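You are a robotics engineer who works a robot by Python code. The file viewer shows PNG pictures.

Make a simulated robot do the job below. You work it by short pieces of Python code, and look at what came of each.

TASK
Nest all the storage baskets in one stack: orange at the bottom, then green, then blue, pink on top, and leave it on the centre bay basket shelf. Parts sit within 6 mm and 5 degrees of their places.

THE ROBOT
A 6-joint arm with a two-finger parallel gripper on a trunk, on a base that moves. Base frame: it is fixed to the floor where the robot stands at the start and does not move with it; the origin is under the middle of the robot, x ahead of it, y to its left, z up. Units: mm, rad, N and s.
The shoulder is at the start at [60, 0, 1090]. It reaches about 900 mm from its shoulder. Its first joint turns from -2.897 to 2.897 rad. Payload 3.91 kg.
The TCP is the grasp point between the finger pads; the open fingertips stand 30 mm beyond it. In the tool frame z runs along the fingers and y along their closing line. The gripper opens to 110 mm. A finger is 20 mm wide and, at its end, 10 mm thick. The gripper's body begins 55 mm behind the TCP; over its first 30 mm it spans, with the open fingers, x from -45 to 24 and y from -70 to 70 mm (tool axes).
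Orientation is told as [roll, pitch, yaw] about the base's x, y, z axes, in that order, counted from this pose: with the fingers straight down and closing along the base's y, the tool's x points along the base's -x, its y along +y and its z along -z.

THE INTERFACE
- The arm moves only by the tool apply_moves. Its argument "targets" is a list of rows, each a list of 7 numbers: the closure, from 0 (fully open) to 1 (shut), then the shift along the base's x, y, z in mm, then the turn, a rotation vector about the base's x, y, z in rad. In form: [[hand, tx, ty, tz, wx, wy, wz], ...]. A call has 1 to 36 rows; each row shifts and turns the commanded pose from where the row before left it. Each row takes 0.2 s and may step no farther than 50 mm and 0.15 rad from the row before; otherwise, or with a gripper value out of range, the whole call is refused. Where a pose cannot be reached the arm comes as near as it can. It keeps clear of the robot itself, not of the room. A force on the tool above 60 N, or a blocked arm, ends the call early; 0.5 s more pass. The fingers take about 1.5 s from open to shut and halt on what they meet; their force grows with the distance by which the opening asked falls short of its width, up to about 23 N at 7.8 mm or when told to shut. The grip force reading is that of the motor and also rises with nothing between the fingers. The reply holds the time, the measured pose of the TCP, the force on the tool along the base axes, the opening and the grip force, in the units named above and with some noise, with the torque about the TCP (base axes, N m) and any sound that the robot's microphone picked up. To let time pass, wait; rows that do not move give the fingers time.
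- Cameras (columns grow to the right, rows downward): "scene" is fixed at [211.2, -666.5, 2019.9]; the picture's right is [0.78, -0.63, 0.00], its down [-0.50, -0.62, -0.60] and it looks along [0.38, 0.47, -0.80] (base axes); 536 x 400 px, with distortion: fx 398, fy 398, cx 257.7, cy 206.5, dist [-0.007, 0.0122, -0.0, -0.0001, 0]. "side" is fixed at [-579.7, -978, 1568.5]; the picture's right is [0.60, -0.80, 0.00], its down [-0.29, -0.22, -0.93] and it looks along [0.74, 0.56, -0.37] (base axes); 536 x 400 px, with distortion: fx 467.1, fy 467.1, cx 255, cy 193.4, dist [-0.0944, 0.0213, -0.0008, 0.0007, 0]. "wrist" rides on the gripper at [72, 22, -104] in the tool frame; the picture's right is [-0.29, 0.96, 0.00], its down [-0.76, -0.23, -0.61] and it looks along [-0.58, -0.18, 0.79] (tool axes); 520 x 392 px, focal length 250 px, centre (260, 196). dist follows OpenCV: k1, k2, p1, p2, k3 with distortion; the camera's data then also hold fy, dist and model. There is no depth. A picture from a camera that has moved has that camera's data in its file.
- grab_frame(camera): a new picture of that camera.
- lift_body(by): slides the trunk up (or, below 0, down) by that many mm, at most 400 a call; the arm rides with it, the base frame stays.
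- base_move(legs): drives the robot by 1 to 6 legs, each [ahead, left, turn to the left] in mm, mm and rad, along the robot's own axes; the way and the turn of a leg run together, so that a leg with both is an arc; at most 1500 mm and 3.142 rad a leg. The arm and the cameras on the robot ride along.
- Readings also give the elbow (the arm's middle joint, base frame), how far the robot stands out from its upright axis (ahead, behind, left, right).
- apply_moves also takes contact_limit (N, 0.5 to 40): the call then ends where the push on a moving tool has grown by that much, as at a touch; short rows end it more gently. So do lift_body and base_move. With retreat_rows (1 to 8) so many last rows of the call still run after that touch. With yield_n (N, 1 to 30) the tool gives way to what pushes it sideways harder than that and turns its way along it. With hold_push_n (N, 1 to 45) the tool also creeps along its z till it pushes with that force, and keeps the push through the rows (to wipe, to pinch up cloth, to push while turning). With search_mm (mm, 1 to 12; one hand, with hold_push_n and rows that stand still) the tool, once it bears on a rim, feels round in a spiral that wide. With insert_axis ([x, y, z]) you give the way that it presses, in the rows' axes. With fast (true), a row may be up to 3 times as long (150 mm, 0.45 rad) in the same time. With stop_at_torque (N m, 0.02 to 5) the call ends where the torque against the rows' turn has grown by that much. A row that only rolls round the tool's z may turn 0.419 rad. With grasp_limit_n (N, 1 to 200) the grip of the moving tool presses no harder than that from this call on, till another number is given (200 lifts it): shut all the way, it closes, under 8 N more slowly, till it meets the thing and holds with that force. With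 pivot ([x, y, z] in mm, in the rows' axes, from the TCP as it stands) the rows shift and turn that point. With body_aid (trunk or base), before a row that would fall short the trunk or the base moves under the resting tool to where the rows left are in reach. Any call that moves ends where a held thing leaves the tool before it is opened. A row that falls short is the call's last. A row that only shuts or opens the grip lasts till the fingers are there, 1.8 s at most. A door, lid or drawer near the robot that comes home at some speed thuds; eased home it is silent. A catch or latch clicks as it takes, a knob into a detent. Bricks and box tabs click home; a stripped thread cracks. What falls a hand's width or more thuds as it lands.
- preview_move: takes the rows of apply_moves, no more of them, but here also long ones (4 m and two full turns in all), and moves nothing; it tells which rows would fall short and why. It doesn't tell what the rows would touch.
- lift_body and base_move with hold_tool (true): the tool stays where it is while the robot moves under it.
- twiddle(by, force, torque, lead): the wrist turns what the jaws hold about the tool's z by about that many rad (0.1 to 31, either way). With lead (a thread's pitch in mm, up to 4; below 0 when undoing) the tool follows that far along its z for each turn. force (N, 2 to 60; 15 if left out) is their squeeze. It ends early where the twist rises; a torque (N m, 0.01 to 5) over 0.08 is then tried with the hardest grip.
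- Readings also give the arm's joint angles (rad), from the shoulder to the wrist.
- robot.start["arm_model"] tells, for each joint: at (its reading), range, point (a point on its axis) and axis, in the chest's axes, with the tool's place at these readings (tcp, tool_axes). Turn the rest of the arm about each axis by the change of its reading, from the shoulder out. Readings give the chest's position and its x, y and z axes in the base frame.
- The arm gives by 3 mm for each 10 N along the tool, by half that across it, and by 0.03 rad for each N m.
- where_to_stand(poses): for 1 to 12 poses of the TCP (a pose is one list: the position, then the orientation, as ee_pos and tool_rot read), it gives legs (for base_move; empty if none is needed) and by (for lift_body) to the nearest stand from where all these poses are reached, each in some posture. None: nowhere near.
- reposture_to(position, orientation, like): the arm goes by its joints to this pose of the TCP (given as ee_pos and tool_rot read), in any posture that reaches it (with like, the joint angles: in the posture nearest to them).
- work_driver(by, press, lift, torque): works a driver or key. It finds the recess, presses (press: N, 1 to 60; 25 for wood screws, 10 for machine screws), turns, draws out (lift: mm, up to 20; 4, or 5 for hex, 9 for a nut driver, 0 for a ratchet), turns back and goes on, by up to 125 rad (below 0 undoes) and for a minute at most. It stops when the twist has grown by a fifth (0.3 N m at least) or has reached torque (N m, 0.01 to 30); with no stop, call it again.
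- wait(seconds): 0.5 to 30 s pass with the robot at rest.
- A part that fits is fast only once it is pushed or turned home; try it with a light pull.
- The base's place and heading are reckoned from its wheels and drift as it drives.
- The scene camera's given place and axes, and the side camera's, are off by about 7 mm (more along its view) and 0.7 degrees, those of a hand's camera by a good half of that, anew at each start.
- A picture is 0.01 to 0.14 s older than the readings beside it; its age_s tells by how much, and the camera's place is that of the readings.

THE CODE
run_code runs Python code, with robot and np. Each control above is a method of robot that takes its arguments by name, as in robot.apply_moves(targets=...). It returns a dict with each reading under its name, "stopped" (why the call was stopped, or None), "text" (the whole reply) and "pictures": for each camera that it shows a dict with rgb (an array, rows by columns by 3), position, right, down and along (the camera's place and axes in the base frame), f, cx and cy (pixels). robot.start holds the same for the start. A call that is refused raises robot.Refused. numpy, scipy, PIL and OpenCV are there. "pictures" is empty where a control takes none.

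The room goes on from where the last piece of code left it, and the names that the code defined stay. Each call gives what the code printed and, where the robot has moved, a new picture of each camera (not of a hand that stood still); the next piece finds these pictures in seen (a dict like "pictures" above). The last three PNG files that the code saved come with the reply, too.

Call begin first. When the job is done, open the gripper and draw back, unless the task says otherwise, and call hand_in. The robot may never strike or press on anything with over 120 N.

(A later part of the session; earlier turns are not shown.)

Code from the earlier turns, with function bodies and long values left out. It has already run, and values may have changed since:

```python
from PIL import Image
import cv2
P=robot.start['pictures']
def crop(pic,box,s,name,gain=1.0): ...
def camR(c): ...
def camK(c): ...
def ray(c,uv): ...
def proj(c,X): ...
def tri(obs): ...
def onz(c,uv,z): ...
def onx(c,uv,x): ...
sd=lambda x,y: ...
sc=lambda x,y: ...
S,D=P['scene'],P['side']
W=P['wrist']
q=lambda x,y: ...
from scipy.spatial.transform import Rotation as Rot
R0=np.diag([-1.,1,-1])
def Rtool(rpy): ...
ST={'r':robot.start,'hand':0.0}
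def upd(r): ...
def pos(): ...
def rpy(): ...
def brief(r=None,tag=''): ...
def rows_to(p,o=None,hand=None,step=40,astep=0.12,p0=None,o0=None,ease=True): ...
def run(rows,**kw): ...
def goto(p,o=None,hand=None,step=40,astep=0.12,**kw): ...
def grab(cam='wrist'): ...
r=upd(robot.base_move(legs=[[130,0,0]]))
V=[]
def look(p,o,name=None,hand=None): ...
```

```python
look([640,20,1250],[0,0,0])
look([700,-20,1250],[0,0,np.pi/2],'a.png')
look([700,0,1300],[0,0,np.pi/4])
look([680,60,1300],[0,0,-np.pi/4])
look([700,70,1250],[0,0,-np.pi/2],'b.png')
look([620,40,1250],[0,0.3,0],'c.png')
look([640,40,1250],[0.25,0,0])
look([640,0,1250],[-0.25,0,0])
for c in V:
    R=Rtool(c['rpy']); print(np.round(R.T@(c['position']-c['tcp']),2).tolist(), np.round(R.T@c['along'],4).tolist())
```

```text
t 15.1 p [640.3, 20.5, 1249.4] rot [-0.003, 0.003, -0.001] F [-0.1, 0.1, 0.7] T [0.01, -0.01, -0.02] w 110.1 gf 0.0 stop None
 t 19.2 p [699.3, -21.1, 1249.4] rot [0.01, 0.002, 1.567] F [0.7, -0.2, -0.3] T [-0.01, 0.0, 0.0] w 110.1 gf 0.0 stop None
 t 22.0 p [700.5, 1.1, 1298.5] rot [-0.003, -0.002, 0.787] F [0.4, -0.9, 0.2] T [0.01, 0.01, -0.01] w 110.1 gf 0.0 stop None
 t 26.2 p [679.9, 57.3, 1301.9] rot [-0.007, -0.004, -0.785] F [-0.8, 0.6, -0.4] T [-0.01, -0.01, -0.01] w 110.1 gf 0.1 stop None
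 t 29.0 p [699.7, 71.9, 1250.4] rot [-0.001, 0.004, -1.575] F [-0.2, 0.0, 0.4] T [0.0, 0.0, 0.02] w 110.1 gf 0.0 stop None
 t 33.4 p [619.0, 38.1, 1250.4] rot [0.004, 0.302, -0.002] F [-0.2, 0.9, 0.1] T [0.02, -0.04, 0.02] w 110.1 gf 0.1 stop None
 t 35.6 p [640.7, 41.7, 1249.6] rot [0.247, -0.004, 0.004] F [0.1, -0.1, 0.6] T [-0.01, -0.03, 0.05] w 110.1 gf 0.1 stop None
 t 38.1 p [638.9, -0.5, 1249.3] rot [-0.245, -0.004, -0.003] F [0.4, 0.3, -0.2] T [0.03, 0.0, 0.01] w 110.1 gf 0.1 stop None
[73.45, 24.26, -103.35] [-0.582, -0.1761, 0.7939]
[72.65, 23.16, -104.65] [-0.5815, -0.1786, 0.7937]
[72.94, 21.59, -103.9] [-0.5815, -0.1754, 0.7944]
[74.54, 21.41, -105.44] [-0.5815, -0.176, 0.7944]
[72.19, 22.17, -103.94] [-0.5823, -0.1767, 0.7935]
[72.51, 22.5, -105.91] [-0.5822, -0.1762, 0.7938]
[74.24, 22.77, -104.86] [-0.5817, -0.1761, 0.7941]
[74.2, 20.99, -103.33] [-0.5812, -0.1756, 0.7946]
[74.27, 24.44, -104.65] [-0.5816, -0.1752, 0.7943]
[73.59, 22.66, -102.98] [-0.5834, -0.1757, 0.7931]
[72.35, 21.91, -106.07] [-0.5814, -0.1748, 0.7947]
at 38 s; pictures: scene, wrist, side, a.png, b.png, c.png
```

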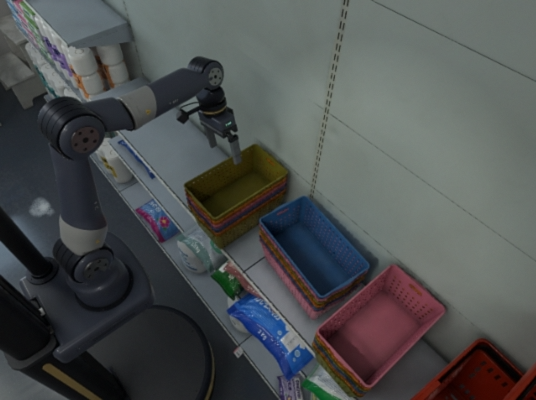

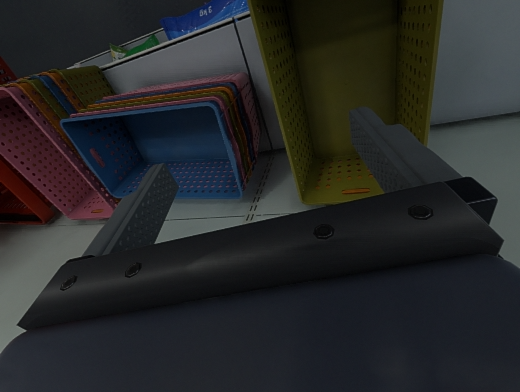

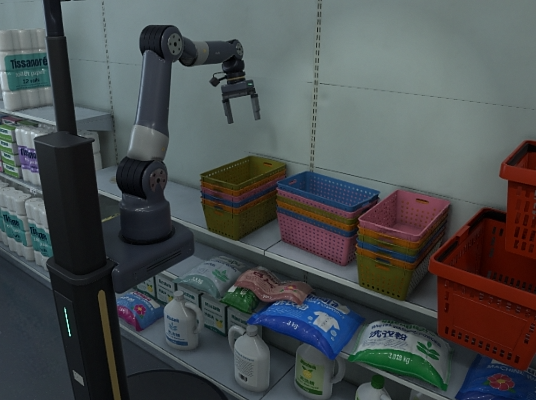

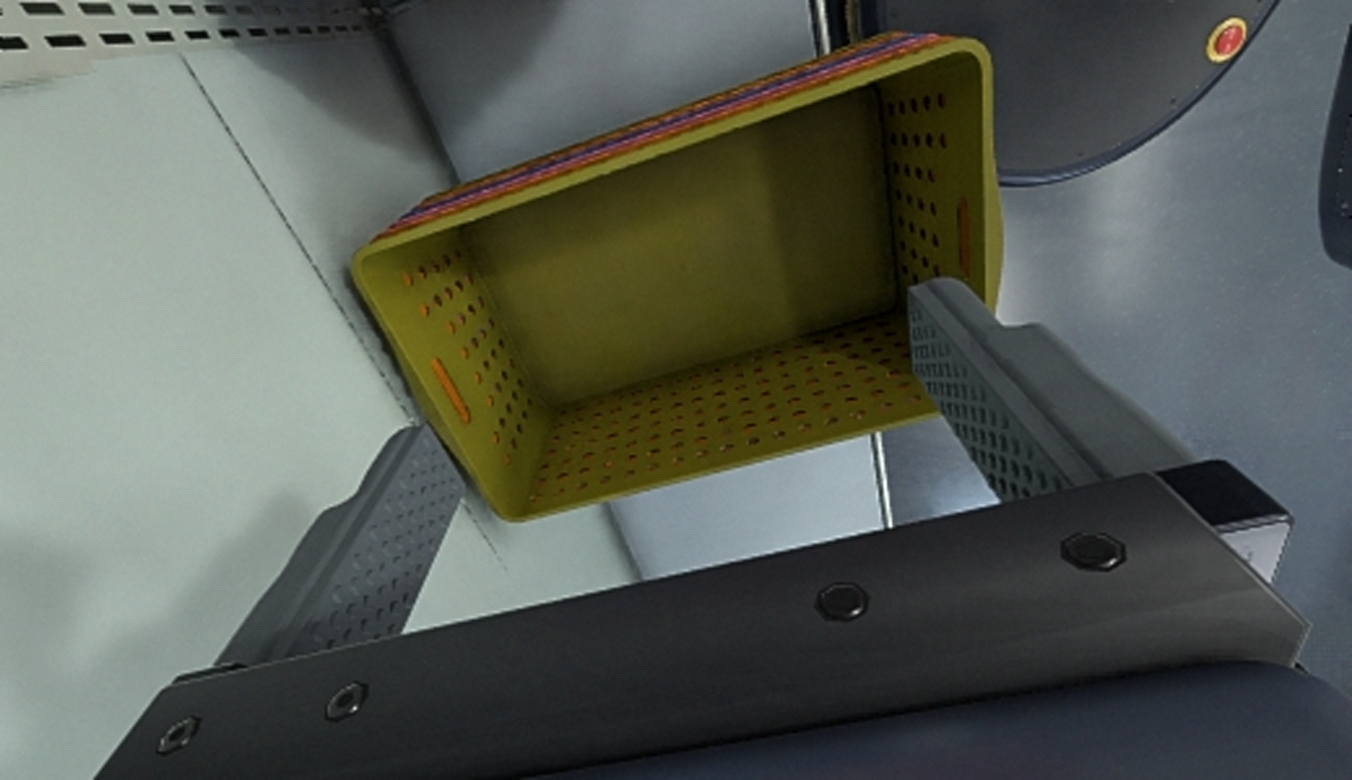

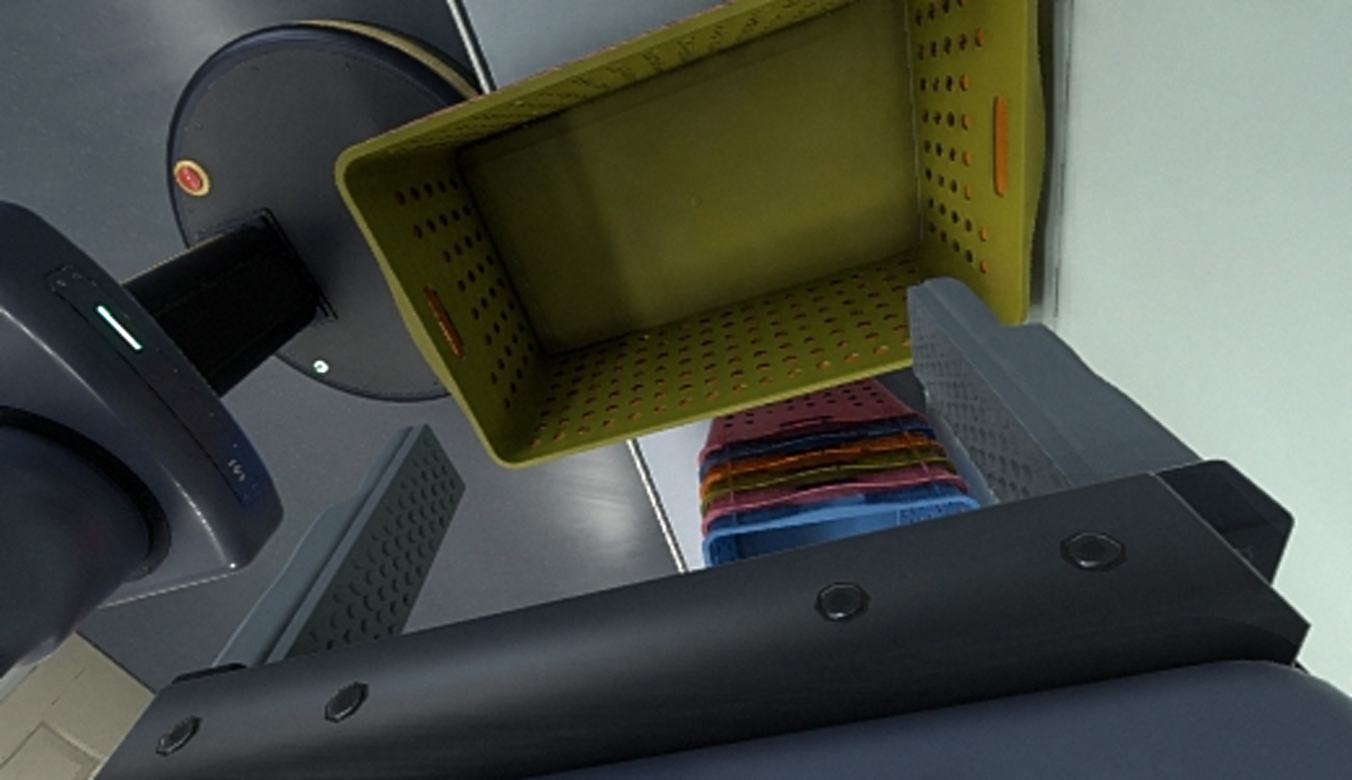

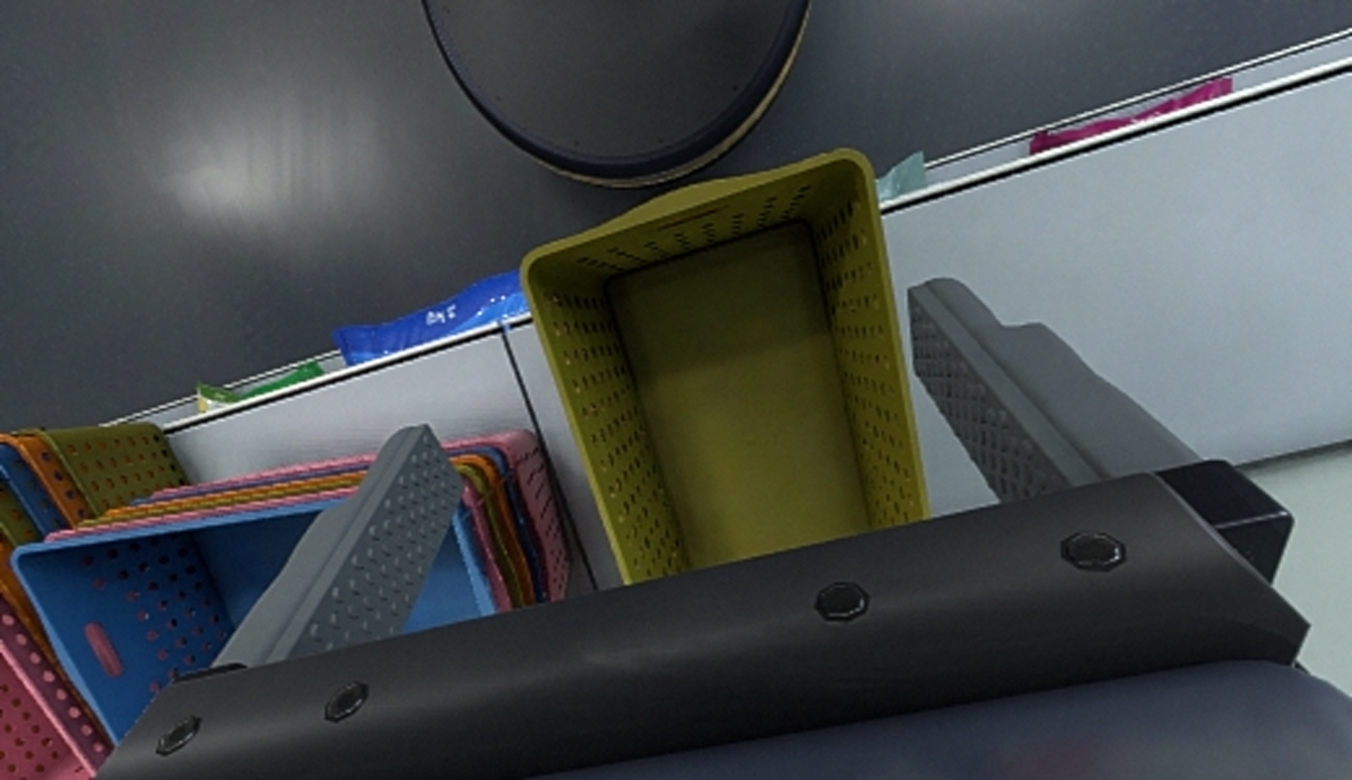

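```python
from scipy.optimize import least_squares
from scipy.ndimage import map_coordinates, gaussian_filter
poly=np.array([(0,1020),(0,850),(40,850),(95,775),(170,683),(213,665),(323,508),(348,498),(393,428),(428,420),(468,485),(402,630),(998,501),(910,375),(903,285),(945,274),(967,281),(1002,320),(1047,320),(1200,458),(1230,458),(1297,515),(1282,585),(1312,625),(1302,660),(1352,700),(1352,1020)])/2.6
GM=np.zeros((392,520),np.uint8); cv2.fillPoly(GM,[np.round(poly).astype(np.int32)],1); GM=cv2.dilate(GM,np.ones((7,7),np.uint8))
for c in V: c['mask']=GM
# camera in tool frame
TC=np.mean([Rtool(c['rpy']).T@(c['position']-c['tcp']) for c in V],0)
RC=Rot.from_matrix([Rtool(c['rpy']).T@camR(c).T for c in V]).mean().as_matrix()
print(TC,np.round(RC,4).tolist())
HE=np.zeros(6)
def cam_fix(c,he=None):
    he=HE if he is None else he
    if 'tcp' not in c: return c
    Rc=camR(c).T; Rt=Rc@RC.T
    p=0.5*(c['position']+c['tcp']+Rt@TC)+Rt@he[:3]
    Rn=Rt@Rot.from_rotvec(he[3:]).as_matrix()@RC
    d=dict(c); d.pop('tcp'); d['position']=p; d['right'],d['down'],d['along']=Rn.T; return d
SH=np.array([300.,180.,15.,6.,45.])  # L,W,r,bulge,bulge half width
def outline(sh=None):
    L,Wd,r,b,w=SH if sh is None else sh
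    pts=[];nr=[]
    for s in (1,-1):
        for u in np.linspace(-1,1,36): pts.append((u*(L/2-r),s*Wd/2)); nr.append((0,s))
        for u in np.linspace(-1,1,25):
            y=u*(Wd/2-r); pts.append((s*(L/2+(b*np.cos(np.pi*y/2/w)**2 if abs(y)<w else 0)),y)); nr.append((s,0))
    for sx in (1,-1):
        for sy in (1,-1):
            for a in (0.39,0.785,1.18):
                pts.append((sx*(L/2-r+r*np.cos(a)),sy*(Wd/2-r+r*np.sin(a)))); nr.append((sx*np.cos(a),sy*np.sin(a)))
    return np.c_[np.array(pts),np.zeros(len(pts))],np.c_[np.array(nr),np.zeros(len(nr))]
def poseR(ps): # x,y,z,yaw,(roll,pitch about own axes)
    return Rot.from_euler('ZYX',[ps[3],ps[5] if len(ps)>4 else 0,ps[4] if len(ps)>4 else 0]).as_matrix()
def place_pts(ps,pts): return pts@poseR(ps).T+np.array(ps[:3])
HUE={'G':(56,13),'O':(30,13),'P':(340,22),'B':(207,18)}
def colprob(rgb,col):
    hsv=cv2.cvtColor(gaussian_filter(rgb.astype(np.float32),(0.6,0.6,0))/255,cv2.COLOR_RGB2HSV)
    h0,dh=HUE[col]; d=np.abs((hsv[...,0]-h0+180)%360-180)
    s0={'G':0.45,'O':0.5,'P':0.25,'B':0.42}[col]
    return 1/(1+np.exp((d-dh)/2.5))/(1+np.exp(-(hsv[...,1]-s0)/0.04))
def find_edges(c,cf,ps,col,rng,sh=None):
    pts,nr=outline(sh); X=place_pts(ps,pts); T=np.cross(nr,[0,0,1.])
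    zc=(X-cf['position'])@camR(cf)[2]
    uv=proj(cf,X); tv=proj(cf,place_pts(ps,pts+T))-uv; nv=proj(cf,place_pts(ps,pts+nr))-uv
    n=np.c_[tv[:,1],-tv[:,0]]; n/=np.linalg.norm(n,axis=1)[:,None]+1e-9; n*=np.sign((n*nv).sum(1))[:,None]
    H,Wd=c['rgb'].shape[:2]
    key='cp'+col
    if key not in c: c[key]=colprob(c['rgb'],col)
    if 'sm' not in c: c['sm']=gaussian_filter(np.sqrt(c['rgb'].astype(np.float32)+4),(0.6,0.6,0))
    t=np.arange(-rng-3,rng+3.01,0.25)
    xs=uv[:,0,None]+n[:,0,None]*t; ys=uv[:,1,None]+n[:,1,None]*t
    sm=lambda im:map_coordinates(im,[ys,xs],order=1,mode='nearest')
    cp=sm(c[key]); prof=np.stack([sm(c['sm'][...,k]) for k in range(3)],-1)
    bad=(xs<1)|(xs>Wd-2)|(ys<1)|(ys>H-2)
    if c.get('mask') is not None: bad|=map_coordinates(c['mask'],[ys,xs],order=0,mode='nearest')>0
    g=np.zeros_like(cp); g[:,3:-3]=np.linalg.norm(prof[:,6:]-prof[:,:-6],axis=2)
    s=np.zeros_like(cp); s[:,10:-10]=g[:,10:-10]*cp[:,2:-18]*(1-cp[:,20:])
    s*=np.exp(-0.5*(t/(rng*1.2))**2)
    out=[]
    for i in range(len(pts)):
        if zc[i]<30: continue
        j=int(np.argmax(s[i]))
        if s[i,j]<0.35 or j<12 or j>len(t)-13 or bad[i,j-8:j+9].any() or bad[i,len(t)//2]: continue
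        jj=j-4+int(np.argmax(g[i,j-4:j+5])); w=g[i,jj-3:jj+4]**4; tt=(w*t[jj-3:jj+4]).sum()/w.sum()
        out.append((i,*(uv[i]+n[i]*tt),*n[i]))
    return np.array(out).reshape(-1,5)
def resid(cf,ps,E,sh=None):
    pts,_=outline(sh); 
    if len(E)==0: return np.zeros(0)
    uv=proj(cf,place_pts(ps,pts[E[:,0].astype(int)]))
    return ((uv-E[:,1:3])*E[:,3:5]).sum(1)
def overlay(c,pss,name,E=None,box=None,s=2.6,gain=1.7):
    cf=cam_fix(c); H,Wd=c['rgb'].shape[:2]; box=box or (0,0,Wd,min(H,300) if Wd==520 else H)
    x0,y0,x1,y1=box
    im=np.clip(cv2.resize(c['rgb'][y0:y1,x0:x1].astype(np.float32)*gain,None,fx=s,fy=s,interpolation=cv2.INTER_CUBIC),0,255).astype(np.uint8)
    f=lambda u:(int(round((u[0]-x0+.5)*s-.5)),int(round((u[1]-y0+.5)*s-.5)))
    for ps in pss:
        X=place_pts(ps,outline()[0]); X=X[(X-cf['position'])@camR(cf)[2]>20]
        if len(X):
            for u in proj(cf,X):
                if abs(u).max()<5000: cv2.circle(im,f(u),2,(255,255,255),-1)
    if E is not None:
        for e in E: cv2.circle(im,f(e[1:3]),1,(255,0,0),-1)
    if name: Image.fromarray(im).save(name)
    return im
psA=np.array([703,45,1020,0.0])
x=np.r_[psA,SH,HE]
for rng in (14,9,6,4,3,2):
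    Es=[find_edges(c,cam_fix(c,x[9:]),x[:4],'G',rng,x[4:9]) for c in V]
    def fun(x):
        return np.concatenate([resid(cam_fix(c,x[9:]),x[:4],E,x[4:9]) for c,E in zip(V,Es)]+[x[9:12]/2,x[12:]/0.004,(x[6:9]-[15,6,45])/[3,3,5]])
    so=least_squares(fun,x,loss='soft_l1',f_scale=0.7,x_scale=[1,1,1,.005]+[1]*8+[.005]*3); x=so.x
    print(rng,[len(E) for E in Es],np.round(x,3).tolist(),np.median(abs(so.fun)))
psA=x[:4];SH=x[4:9];HE=x[9:]
print([round(float(np.sqrt(np.mean(resid(cam_fix(c),psA,E)**2))),2) for c,E in zip(V,Es)])
overlay(V[0],[psA],'a.png',Es[0]);overlay(V[1],[psA],'b.png',Es[1]);overlay(V[7],[psA],'c.png',Es[7]);
```

```text
[  73.4   22.5 -104.5] [[-0.2898, -0.7599, -0.5818], [0.9571, -0.2303, -0.176], [-0.0002, -0.6079, 0.794]]
14 [134, 55, 39, 62, 108, 97, 98, 103, 66, 91, 57] [706.872, 45.281, 1022.651, -0.001, 309.311, 179.216, 19.269, 5.25, 51.088, -6.597, 0.976, 0.324, 0.001, -0.005, -0.002] 0.7793412518065538
9 [134, 59, 38, 61, 109, 95, 95, 104, 66, 93, 56] [707.132, 45.347, 1022.78, -0.002, 309.429, 179.06, 16.783, 5.453, 55.017, -6.608, 0.934, 0.547, 0.0, -0.006, -0.002] 0.6887278676597544
6 [134, 59, 38, 62, 109, 96, 95, 103, 66, 91, 56] [707.086, 45.378, 1022.109, -0.002, 310.329, 179.783, 16.228, 5.366, 54.043, -6.102, 1.218, 0.29, 0.001, -0.006, -0.001] 0.6253542727601635
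4 [134, 59, 37, 62, 108, 96, 95, 102, 66, 91, 55] [706.998, 45.371, 1021.718, -0.002, 310.81, 180.274, 16.131, 5.346, 52.58, -5.78, 1.36, 0.106, 0.001, -0.006, -0.001] 0.5563950117619214
3 [134, 59, 37, 62, 108, 96, 95, 102, 66, 91, 55] [706.994, 45.381, 1021.538, -0.002, 311.075, 180.487, 16.276, 5.307, 52.601, -5.632, 1.391, 0.137, 0.001, -0.006, -0.001] 0.5061384772251852
2 [134, 59, 37, 61, 108, 91, 89, 98, 66, 91, 55] [706.982, 45.395, 1020.993, -0.002, 311.883, 181.179, 16.452, 5.223, 52.69, -5.016, 1.213, 0.174, -0.0, -0.007, -0.002] 0.40028991905239564
[0.92, 0.7, 0.6, 1.08, 0.65, 0.75, 0.88, 0.96, 0.86, 0.79, 1.1]
at 38 s; pictures: a.png, b.png, c.png
```

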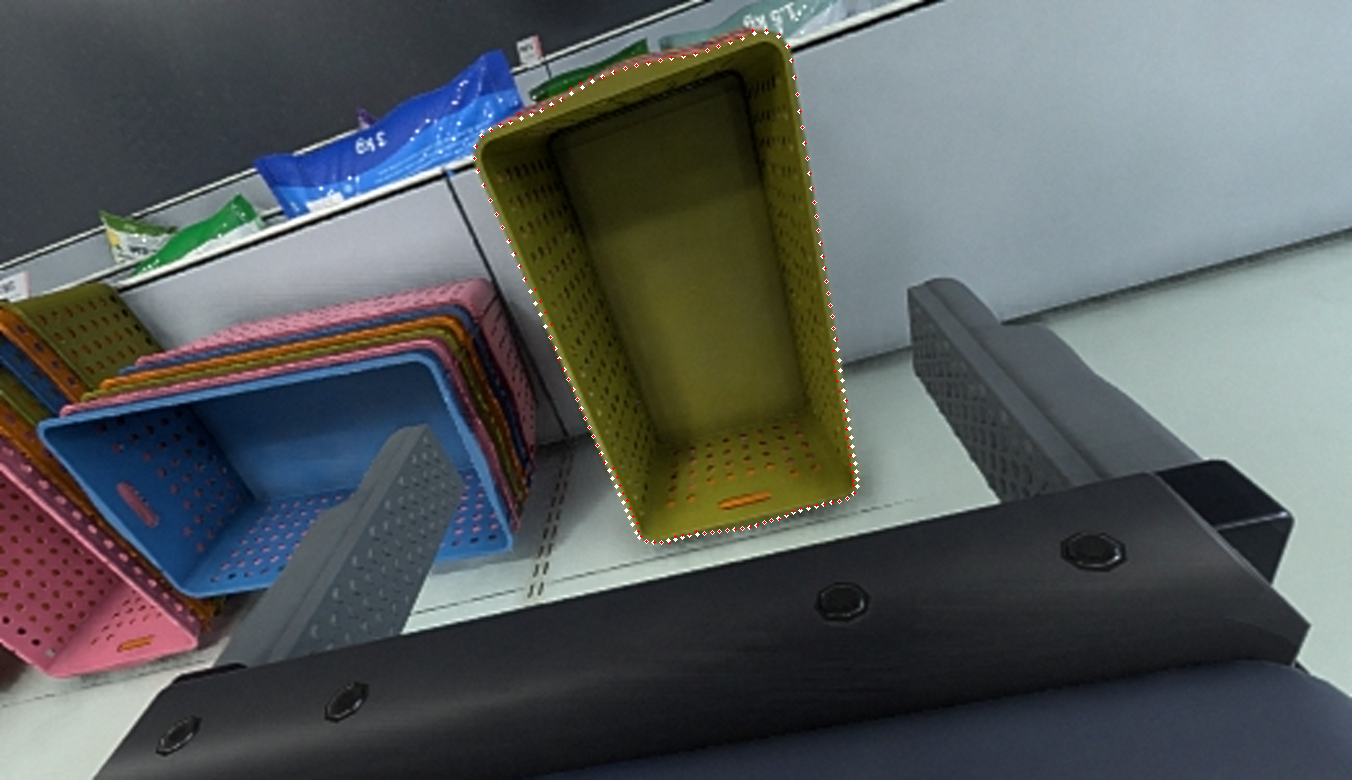

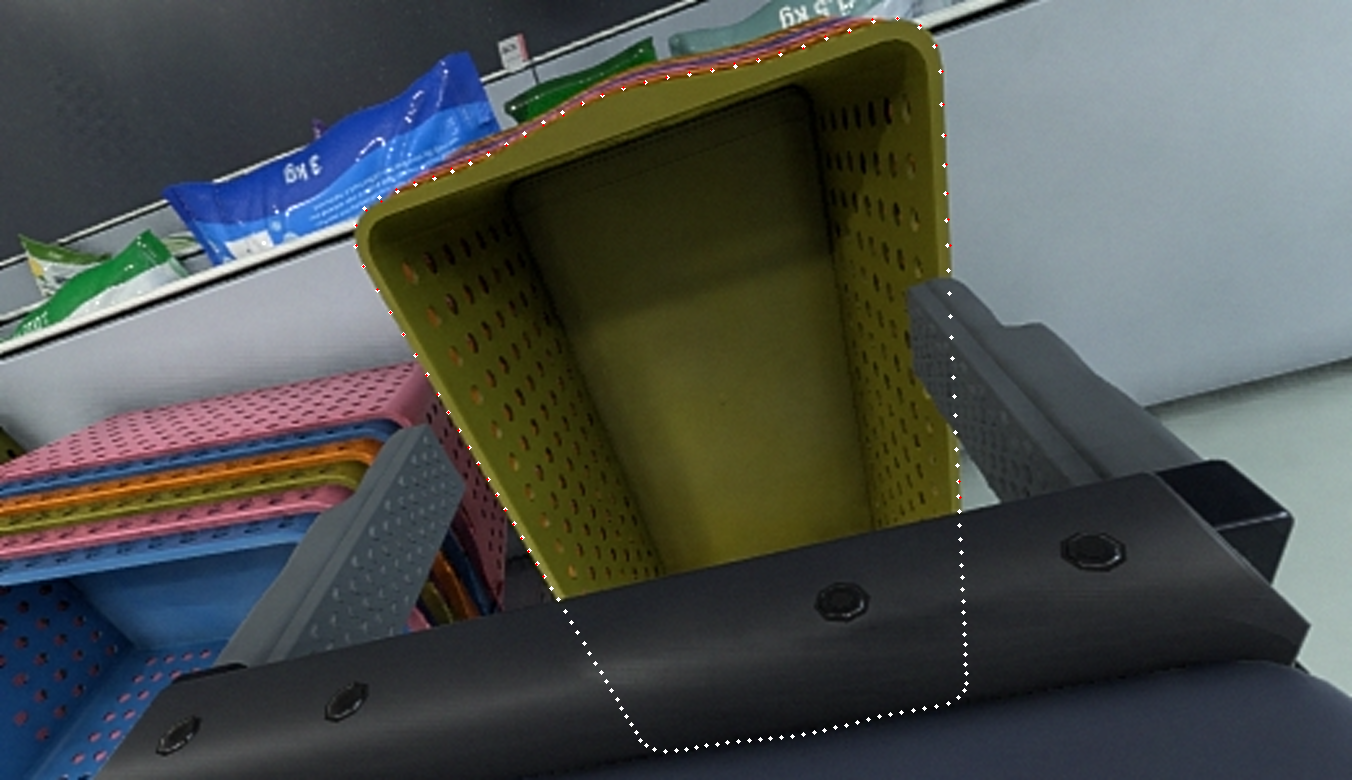

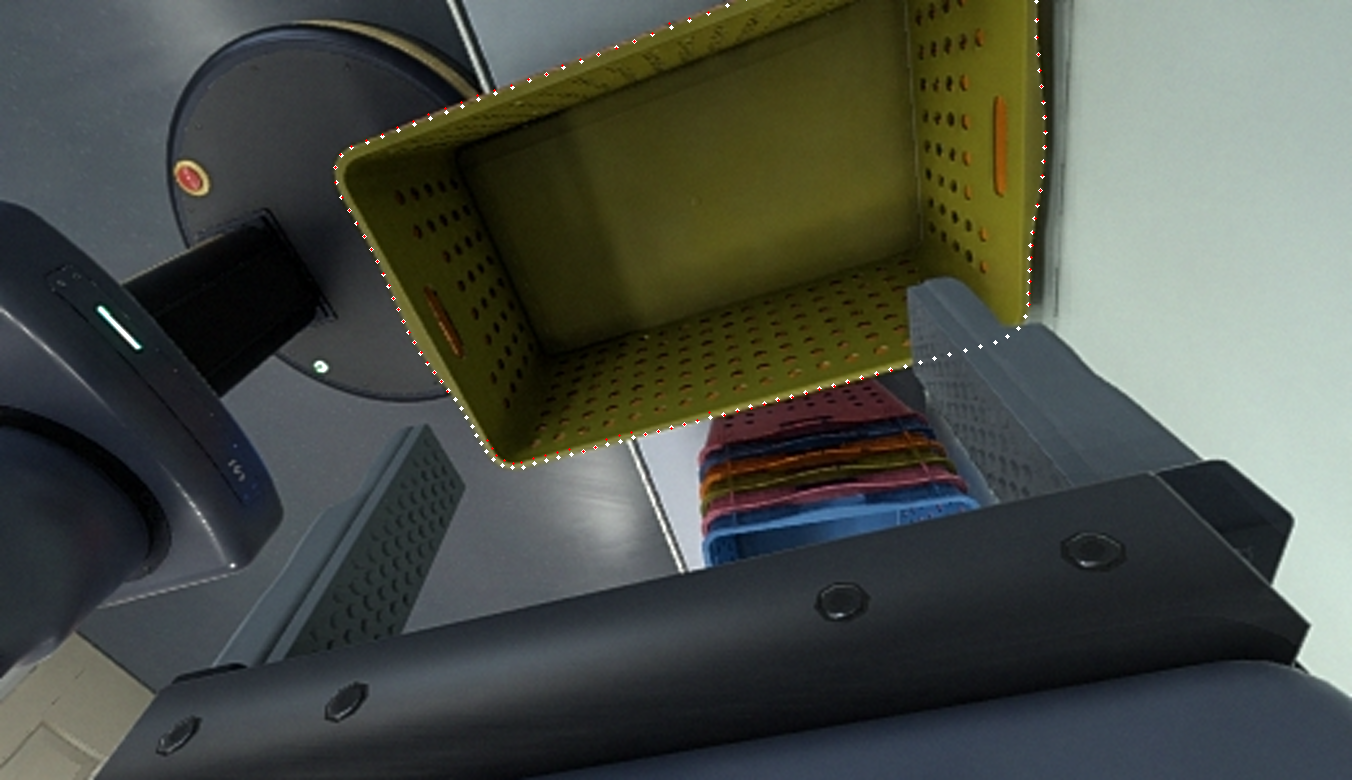

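```python
def cam_j(c,he,d):
    cf=cam_fix(c,he); cf['position']=cf['position']+d[:3]
    Rn=Rot.from_rotvec(d[3:]).as_matrix()@camR(cf).T; cf['right'],cf['down'],cf['along']=Rn.T; return cf
x=np.r_[psA,SH,HE,0,np.zeros(6*len(V))]
for rng in (3,2,2):
    cams=lambda x:[cam_j(c,x[9:15],x[16+6*i:22+6*i]) for i,c in enumerate(V)]
    Es=[find_edges(c,cf,x[:4],'G',rng,x[4:9]) for c,cf in zip(V,cams(x))]
    def fun0(x): return np.concatenate([resid(cf,x[:4],E,x[4:9])+x[15] for cf,E in zip(cams(x),Es)])
    w=1/np.sqrt(1+(fun0(x)/0.7)**2)/0.8
    def fun(x):
        return np.r_[fun0(x)*w,x[9:12]/4,x[12:15]/0.007,x[15]/0.3,(x[16:].reshape(-1,6)/[.6,.6,.6,.0015,.0015,.0015]).ravel()]
    so=least_squares(fun,x,method='lm',max_nfev=600); x=so.x
    print(rng,np.round(x[:16],3).tolist(),np.sqrt(np.mean(fun0(x)**2)))
print(np.round(np.sqrt(np.diag(np.linalg.inv(so.jac.T@so.jac)))[:16],3).tolist())
print(np.round(x[16:].reshape(-1,6)*[1,1,1,1000,1000,1000],1))
psA=x[:4];SH=x[4:9];HE=x[9:15]
CF=cams(x)
q=lambda x,y:((x+.5)/2.6-.5,(y+.5)/2.6-.5)
print('floor centre mark',*tri([(CF[1],q(723,404)),(CF[2],q(667,172)),(CF[7],q(696,201)),(CF[4],q(686,270))]))
print('seam front',*tri([(CF[0],q(447,172)),(CF[8],q(503,325))]))
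for i,uv in [(0,(860,365)),(0,(1340,232)),(2,(1000,300)),(2,(1340,208)),(0,(820,42)),(0,(930,3)),(8,(900,210)),(8,(1340,70))]:
    print(i,uv,onz(CF[i],q(*uv),800))
```

```text
3 [706.883, 45.543, 1021.574, -0.002, 312.769, 182.375, 16.974, 5.1, 53.128, -5.262, 1.653, -0.571, 0.001, -0.005, -0.002, -0.408] 1.02763978076535
2 [706.835, 45.582, 1021.567, -0.001, 312.829, 182.503, 16.931, 5.018, 52.858, -5.058, 1.607, -0.683, 0.001, -0.005, -0.003, -0.339] 0.6694961419449815
2 [706.814, 45.606, 1021.494, -0.001, 312.785, 182.535, 16.905, 4.966, 52.859, -5.146, 1.546, -0.715, 0.0, -0.005, -0.003, -0.306] 0.6275045807277972
[0.416, 0.392, 2.038, 0.004, 1.57, 1.12, 0.559, 0.177, 2.121, 0.877, 0.989, 1.694, 0.002, 0.002, 0.004, 0.224]
[[ 0.3 -0.1  0.1 -0.3 -0.7  0.6]
 [ 0.2 -0.3 -0.1 -0.4  0.2  0.2]
 [-0.  -0.3 -0.4 -0.3  0.3  0.1]
 [-0.2  0.4 -0.   0.8  0.3 -0.3]
 [ 0.3 -0.2  0.5  0.9 -0.8 -1.2]
 [-0.   0.1 -0.   0.2  0.   0. ]
 [ 0.   0.2 -0.2  1.  -0.2 -1.3]
 [-0.3 -0.3 -0.4 -0.3  1.   1. ]
 [ 0.1  0.2 -0.3  0.6 -0.1  0.4]
 [-0.5  0.1  0.8  0.4  0.2  0.4]
 [-0.   0.1 -0.   0.2  0.2 -0. ]]
floor centre mark [707.3  45.7 913.8] [0.5, 0.7, 1.0, 0.6]
seam front [ 580.2 -135.4  814.3] [0.1, 0.1]
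0 (860, 365) [869.8 185.1 800. ]
0 (1340, 232) [864.  627.9 800. ]
2 (1000, 300) [865.6 232.3 800. ]
2 (1340, 208) [864.  434.6 800. ]
0 (820, 42) [583.  188.1 800. ]
0 (930, 3) [583. 273. 800.]
8 (900, 210) [585.3 198.5 800. ]
8 (1340, 70) [582.1 503.  800. ]
at 38 s; pictures: none, as the robot has not moved
```

```python
for i,uv in [(0,(572,210)),(0,(630,390)),(0,(762,170)),(0,(797,360)),(0,(640,100)),(0,(730,428)),(8,(640,410)),(8,(840,370)),(8,(700,250)),(2,(530,230)),(2,(835,230)),(2,(730,412)),(7,(915,120)),(7,(500,255))]:
    print(i,uv,onz(CF[i],q(*uv),914)-psA[:3])
def fit(views,ps,col,rngs=(16,10,6,3,2),free=(0,1,2,3),sig=None,verbose=True):
    ps=np.array(ps,float); ps0=ps.copy(); free=list(free)
    sig=np.array([50,50,50,.3,.3,.3])[:len(ps)] if sig is None else np.array(sig,float)
    cfs=[cam_fix(c) for c in views]
    for rng in rngs:
        Es=[find_edges(c,cf,ps,col,rng) for c,cf in zip(views,cfs)]
        def f0(v):
            p=ps.copy(); p[free]=v
            return np.concatenate([resid(cf,p,E)-0.3 for cf,E in zip(cfs,Es)])
        w=np.ones(sum(len(E) for E in Es)); v=ps[free]
        for it in range(4):
            so=least_squares(lambda v:np.r_[f0(v)*w,(v-ps0[free])/sig[free]],v,method='lm'); v=so.x
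            w=1/(1+(f0(v)/max(0.8,rng/4))**2)**0.75
        ps[free]=v
    r=f0(v); n=len(r); inl=int((abs(r)<1).sum())
    if verbose: print('fit',col,np.round(ps[:3],1).tolist(),np.round(ps[3:],4).tolist(),'n',n,'inl',inl,'med',round(float(np.median(abs(r))),2) if n else None)
    return ps,Es,inl
cB=look([690,-290,1290],[0,0,-np.pi/2])
psB,E,_=fit([cB],[727,-289,1021,np.pi/2-0.09],'B'); overlay(cB,[psB],'a.png',E[0]); cB['mask']=GM
psB,E,_=fit([cB],psB,'B'); overlay(cB,[psB],'a.png',E[0]);
c2=look([560,250,1000],[0,0,-np.pi/2],'b.png') if False else None
crop(V[2],(0,50,200,260),6,'b.png',2.0)
```

```text
0 (572, 210) [ -85.2  -69.  -107.5]
0 (630, 390) [  67.2  -76.4 -107.5]
0 (762, 170) [ -70.9   72.1 -107.5]
0 (797, 360) [  81.5   70.1 -107.5]
0 (640, 100) [-136.6    1.7 -107.5]
0 (730, 428) [ 130.3   -1.  -107.5]
8 (640, 410) [ -43.4  -70.6 -107.5]
8 (840, 370) [ -33.7   71.  -107.5]
8 (700, 250) [-134.2   -0.9 -107.5]
2 (530, 230) [   6.7  -69.2 -107.5]
2 (835, 230) [  46.8   68.8 -107.5]
2 (730, 412) [ 127.7   -1.2 -107.5]
7 (915, 120) [ 134.6    6.1 -107.5]
7 (500, 255) [-132.5    6.7 -107.5]
 t 42.5 p [689.6, -291.7, 1289.8] rot [0.0, 0.002, -1.565] F [0.0, 0.0, -0.5] T [0.01, -0.01, 0.01] w 110.1 gf 0.0 stop None
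fit B [732.6, -297.5, 1014.0] [1.4611] n 75 inl 70 med 0.1
fit B [731.3, -295.0, 1018.5] [1.4827] n 70 inl 58 med 0.34
at 42 s; pictures: scene, wrist, side, a.png, b.png
```

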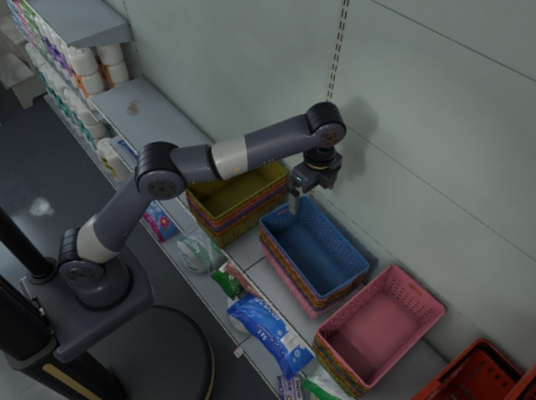

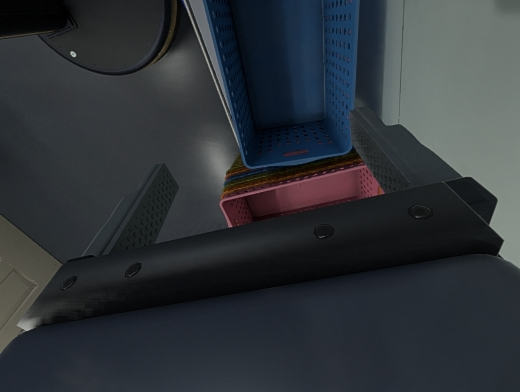

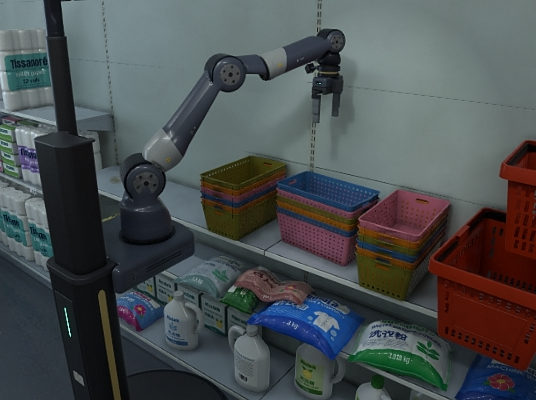

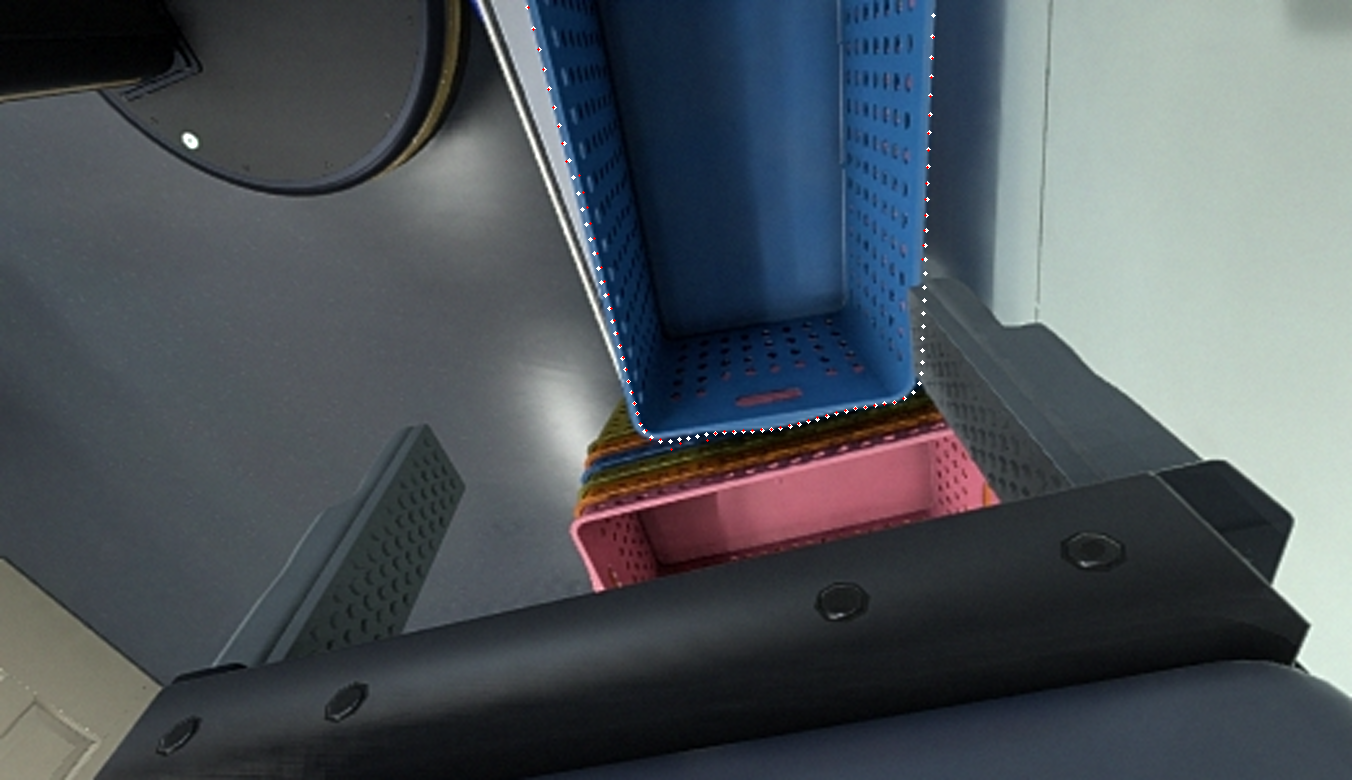

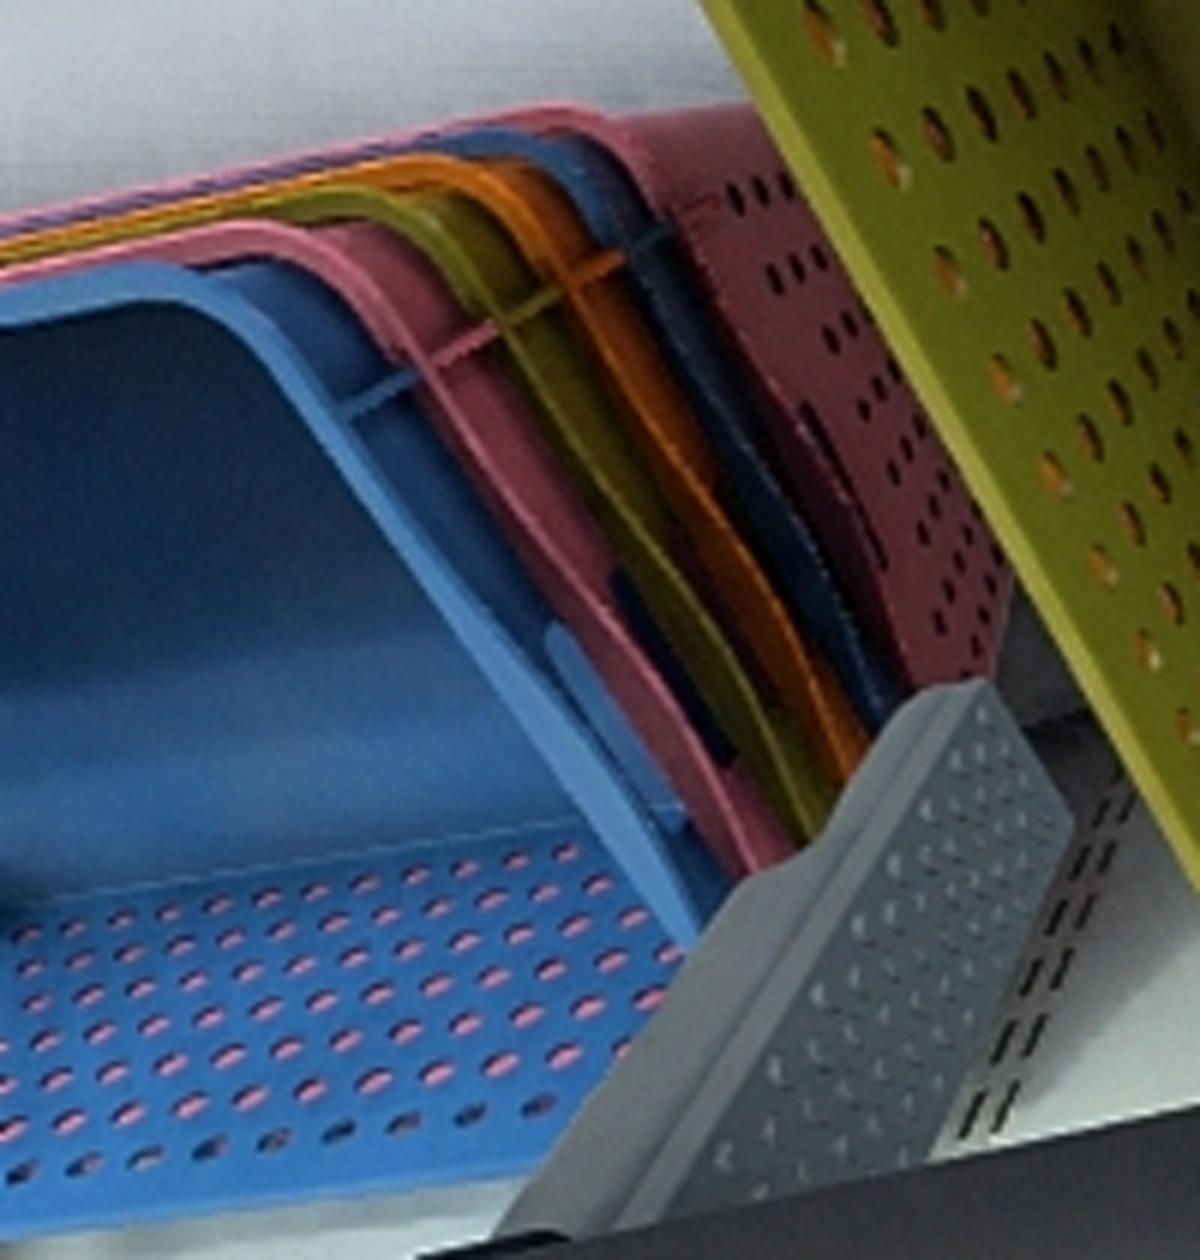

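```python
def look(p,o,name=None,hand=None,quiet=False):
    goto(p,o,hand); upd(robot.wait(seconds=0.5)); c=grab(); c['tcp']=pos(); c['rpy']=rpy(); c['mask']=GM if ST['r']['width']>105 else GMC
    if not quiet: brief()
    if name: crop(c,(0,0,520,300),2.6,name,1.7)
    return c
GMC=GM
ps6,E,_=fit(V[:11],np.r_[psA,0,0],'G',rngs=(3,2),free=range(6))
for k in range(3):
    ps,E,_=fit([cB,V[0],V[10],V[8]][:k+2],[732,-297,1016,1.461],'B',rngs=(5,3,2))
goto([707,-45,1120],[0,0,0]); run([[1,0,0,0,0,0,0]]); 
goto([707,-43,1064],[0,0,0]); brief()
r=run([[1,0,0,-1.5,0,0,0]]*16,contact_limit=2); print(r['text'])
c=grab(); crop(c,(0,0,520,300),2.6,'a.png',1.7); cClosed=c
goto(pos()+[0,0,40])
```

```text
fit G [706.6, 45.6, 1021.2] [-0.0017, -0.0048, -0.0026] n 876 inl 746 med 0.28
fit B [731.0, -293.6, 1019.3] [1.4862] n 176 inl 135 med 0.54
fit B [730.0, -290.8, 1022.3] [1.4623] n 284 inl 257 med 0.39
fit B [730.0, -290.6, 1022.9] [1.4649] n 338 inl 281 med 0.47
 t 49.2 p [705.8, -44.0, 1063.0] rot [-0.001, -0.003, 0.0] F [-0.3, 0.3, -0.9] T [0.0, -0.01, 0.01] w 0.3 gf 17.5 stop None
STOPPED stopped in row 8: the force on the tool changed by as much as was asked; the commanded pose now lies on the row's line, as far along as the tool got
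time: 51.4
ee_pos: [707.7, -42.9, 1054.9]
tool_rot: [-0.001, -0.003, 0.0]
force: [0.1, 0.2, -0.8]
torque: [-0.01, 0.04, -0.01]
width: 0.3
gripper_force: 18.1
joint angles: [0.082, 0.74, 0.0, 1.283, 0.002, 1.115, -0.084]
elbow: [418.0, -18.7, 1433.1]
joints allow a turn about the tool's z of: [2.967, -2.793]
trunk travel left (down, up): [-584.0, 6.0]
robot x, y, heading: [133.8, 1.3, 0.001]
stands out: [617.0, 296.0, 296.0, 296.0]
chest position: [136.0, -0.8, 1144.4]
chest axes: [[1.0, -0.0018, -0.001], [0.0018, 1.0, -0.0003], [0.001, 0.0003, 1.0]]
stopped in row 8: the force on the tool changed by as much as was asked; the commanded pose now lies on the row's line, as far along as the tool got
at 52 s; pictures: scene, wrist, side, a.png
```

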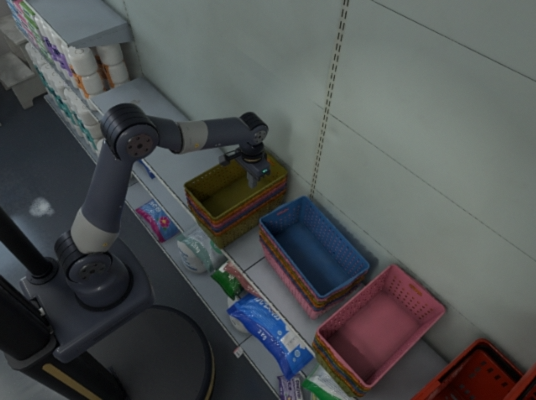

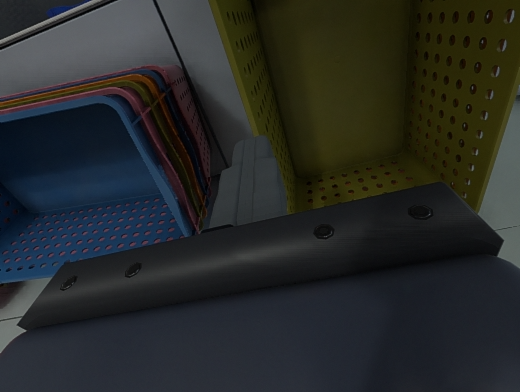

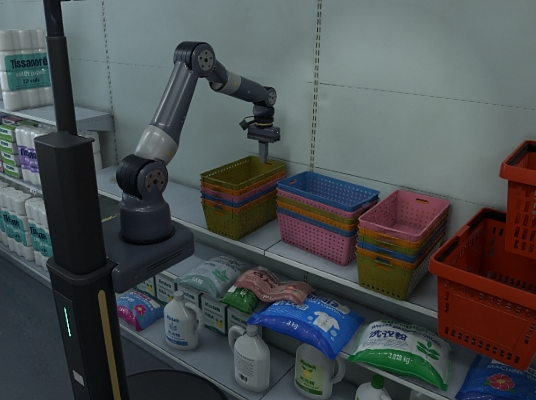

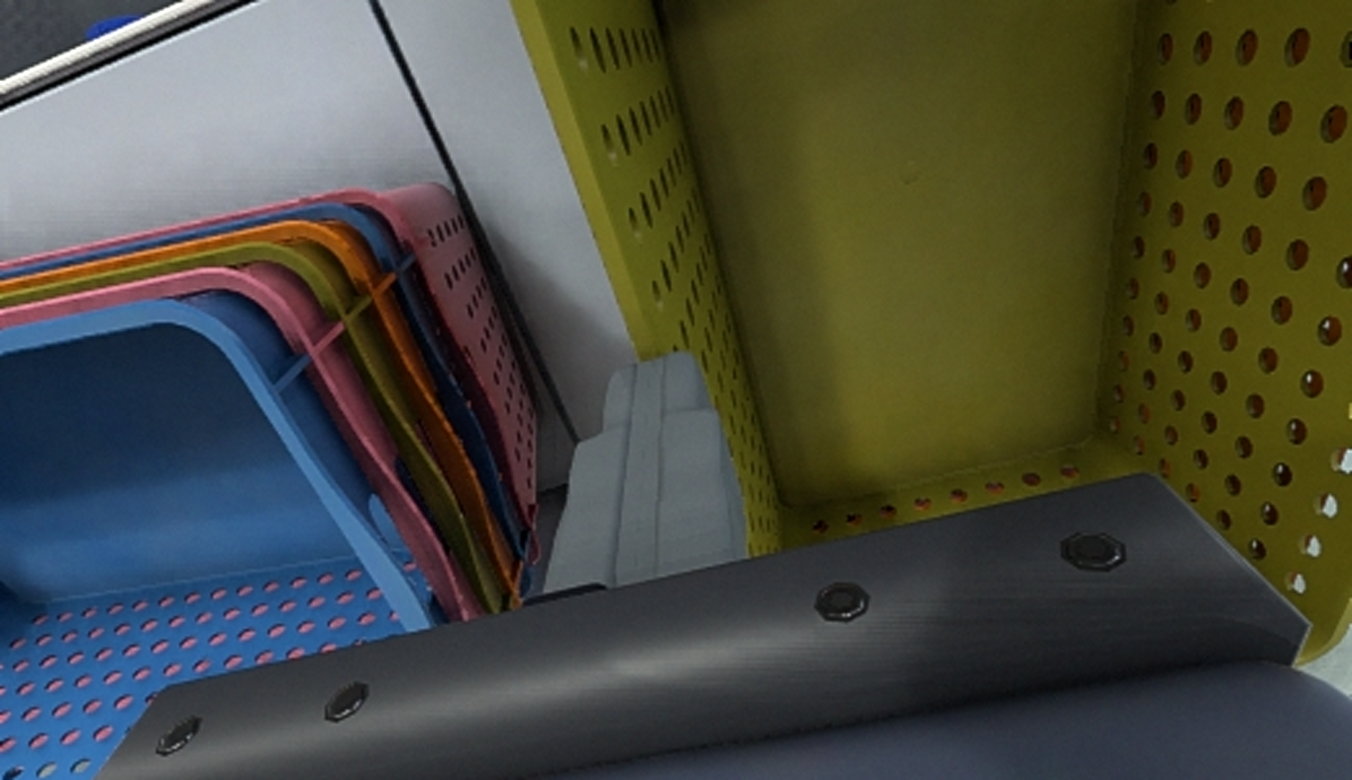

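```python
cC=dict(cClosed); cC['tcp']=np.array([707.7,-42.9,1054.9]); cf=cam_fix(cC)
X0=onz(cf,q(275,388),1022); print(X0)
for uv in [(311,356),(343,329),(370,303),(392,281),(411,260)]:
    o,v=ray(cf,q(*uv)); t=((X0-o)[:2]@v[:2])/(v[:2]@v[:2]); print(o+t*v)
polyc=np.array([(0,1020),(0,850),(40,850),(95,775),(170,683),(520,595),(540,590),(565,440),(590,430),(600,365),(700,340),(730,405),(765,545),(1145,470),(1312,625),(1302,660),(1352,700),(1352,1020)])/2.6
GMC=np.zeros((392,520),np.uint8); cv2.fillPoly(GMC,[np.round(polyc).astype(np.int32)],1); GMC=cv2.dilate(GMC,np.ones((7,7),np.uint8))
# track the commanded pose
ST['cp']=pos(); ST['cR']=Rot.from_euler('xyz',rpy())
def sync(k=1.0):
    ST['cp']=ST['cp']+k*(pos()-ST['cp']); d=(Rot.from_euler('xyz',rpy())*ST['cR'].inv()).as_rotvec(); ST['cR']=Rot.from_rotvec(d*k)*ST['cR']
def cpos(): return ST['cp'].copy()
def crpy(): return ST['cR'].as_euler('xyz')
def run(rows,**kw):
    for i in range(0,len(rows),36):
        ch=[[float(x) for x in row] for row in rows[i:i+36]]
        r=upd(robot.apply_moves(targets=ch,**kw)); ST['hand']=ch[-1][0]
        for row in ch: ST['cp']=ST['cp']+row[1:4]; ST['cR']=Rot.from_rotvec(row[4:7])*ST['cR']
        if r['stopped']: print('STOPPED',r['stopped'][:200]); sync(1.0); break
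    if not r['stopped']:
        e=np.linalg.norm(pos()-ST['cp'])
        if e>5: print('WARN pose error',np.round(pos()-ST['cp'],1),r['text'].split('\n')[-1]); ST['err']=e
        sync(0.25)
    return r
def goto(p,o=None,hand=None,step=40,astep=0.12,**kw):
    return run(rows_to(p,o,hand,step,astep,p0=cpos(),o0=crpy()),**kw)
def snap():
    c=grab(); c['tcp']=pos(); c['rpy']=rpy(); c['mask']=GM if ST['r']['width']>100 else GMC; return c
goto([707,-49,1070],[0.14,0,0],hand=0.7); run([[0.7,0,0,0,0,0,0]]*3); brief()
goto([707,-44.2,1034.5],[0.14,0,0],step=10,contact_limit=4); brief()
run([[1,0,0,0,0,0,0]]); run([[1,0,0,0,0,0,0]]*3); brief()
c1=snap(); crop(c1,(0,0,520,300),2.6,'a.png',1.7)
goto(cpos()+[0,0,30],step=8); upd(robot.wait(seconds=1)); brief()
c2=snap(); crop(c2,(0,0,520,300),2.6,'b.png',1.7)
crop(grab('side'),(180,100,380,260),6,'c.png',1.7)
```

```text
[ 680.5 -129.3 1022. ]
[ 680.9 -129.1 1003.7]
[ 681.5 -128.9  984.8]
[ 681.6 -128.9  964.5]
[ 681.5 -128.9  944.7]
[ 681.  -129.1  923.8]
 t 54.0 p [708.3, -50.5, 1069.8] rot [0.134, -0.003, 0.002] F [-1.2, 0.2, -0.1] T [0.01, 0.01, -0.04] w 32.9 gf 0.0 stop None
 t 56.1 p [706.6, -45.2, 1034.0] rot [0.14, 0.006, 0.0] F [-0.7, 0.3, 0.0] T [0.01, 0.0, 0.06] w 32.9 gf 0.0 stop None
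 t 57.5 p [706.1, -45.2, 1034.3] rot [0.146, 0.002, 0.002] F [0.0, 0.5, -0.5] T [0.0, -0.02, 0.01] w 5.0 gf 23.0 stop None
 t 60.2 p [705.6, -45.3, 1063.8] rot [0.145, 0.002, 0.0] F [0.4, 0.1, -1.8] T [-0.05, -0.03, 0.04] w 4.7 gf 23.0 stop None
at 60 s; pictures: scene, wrist, side, a.png, b.png, c.png
```

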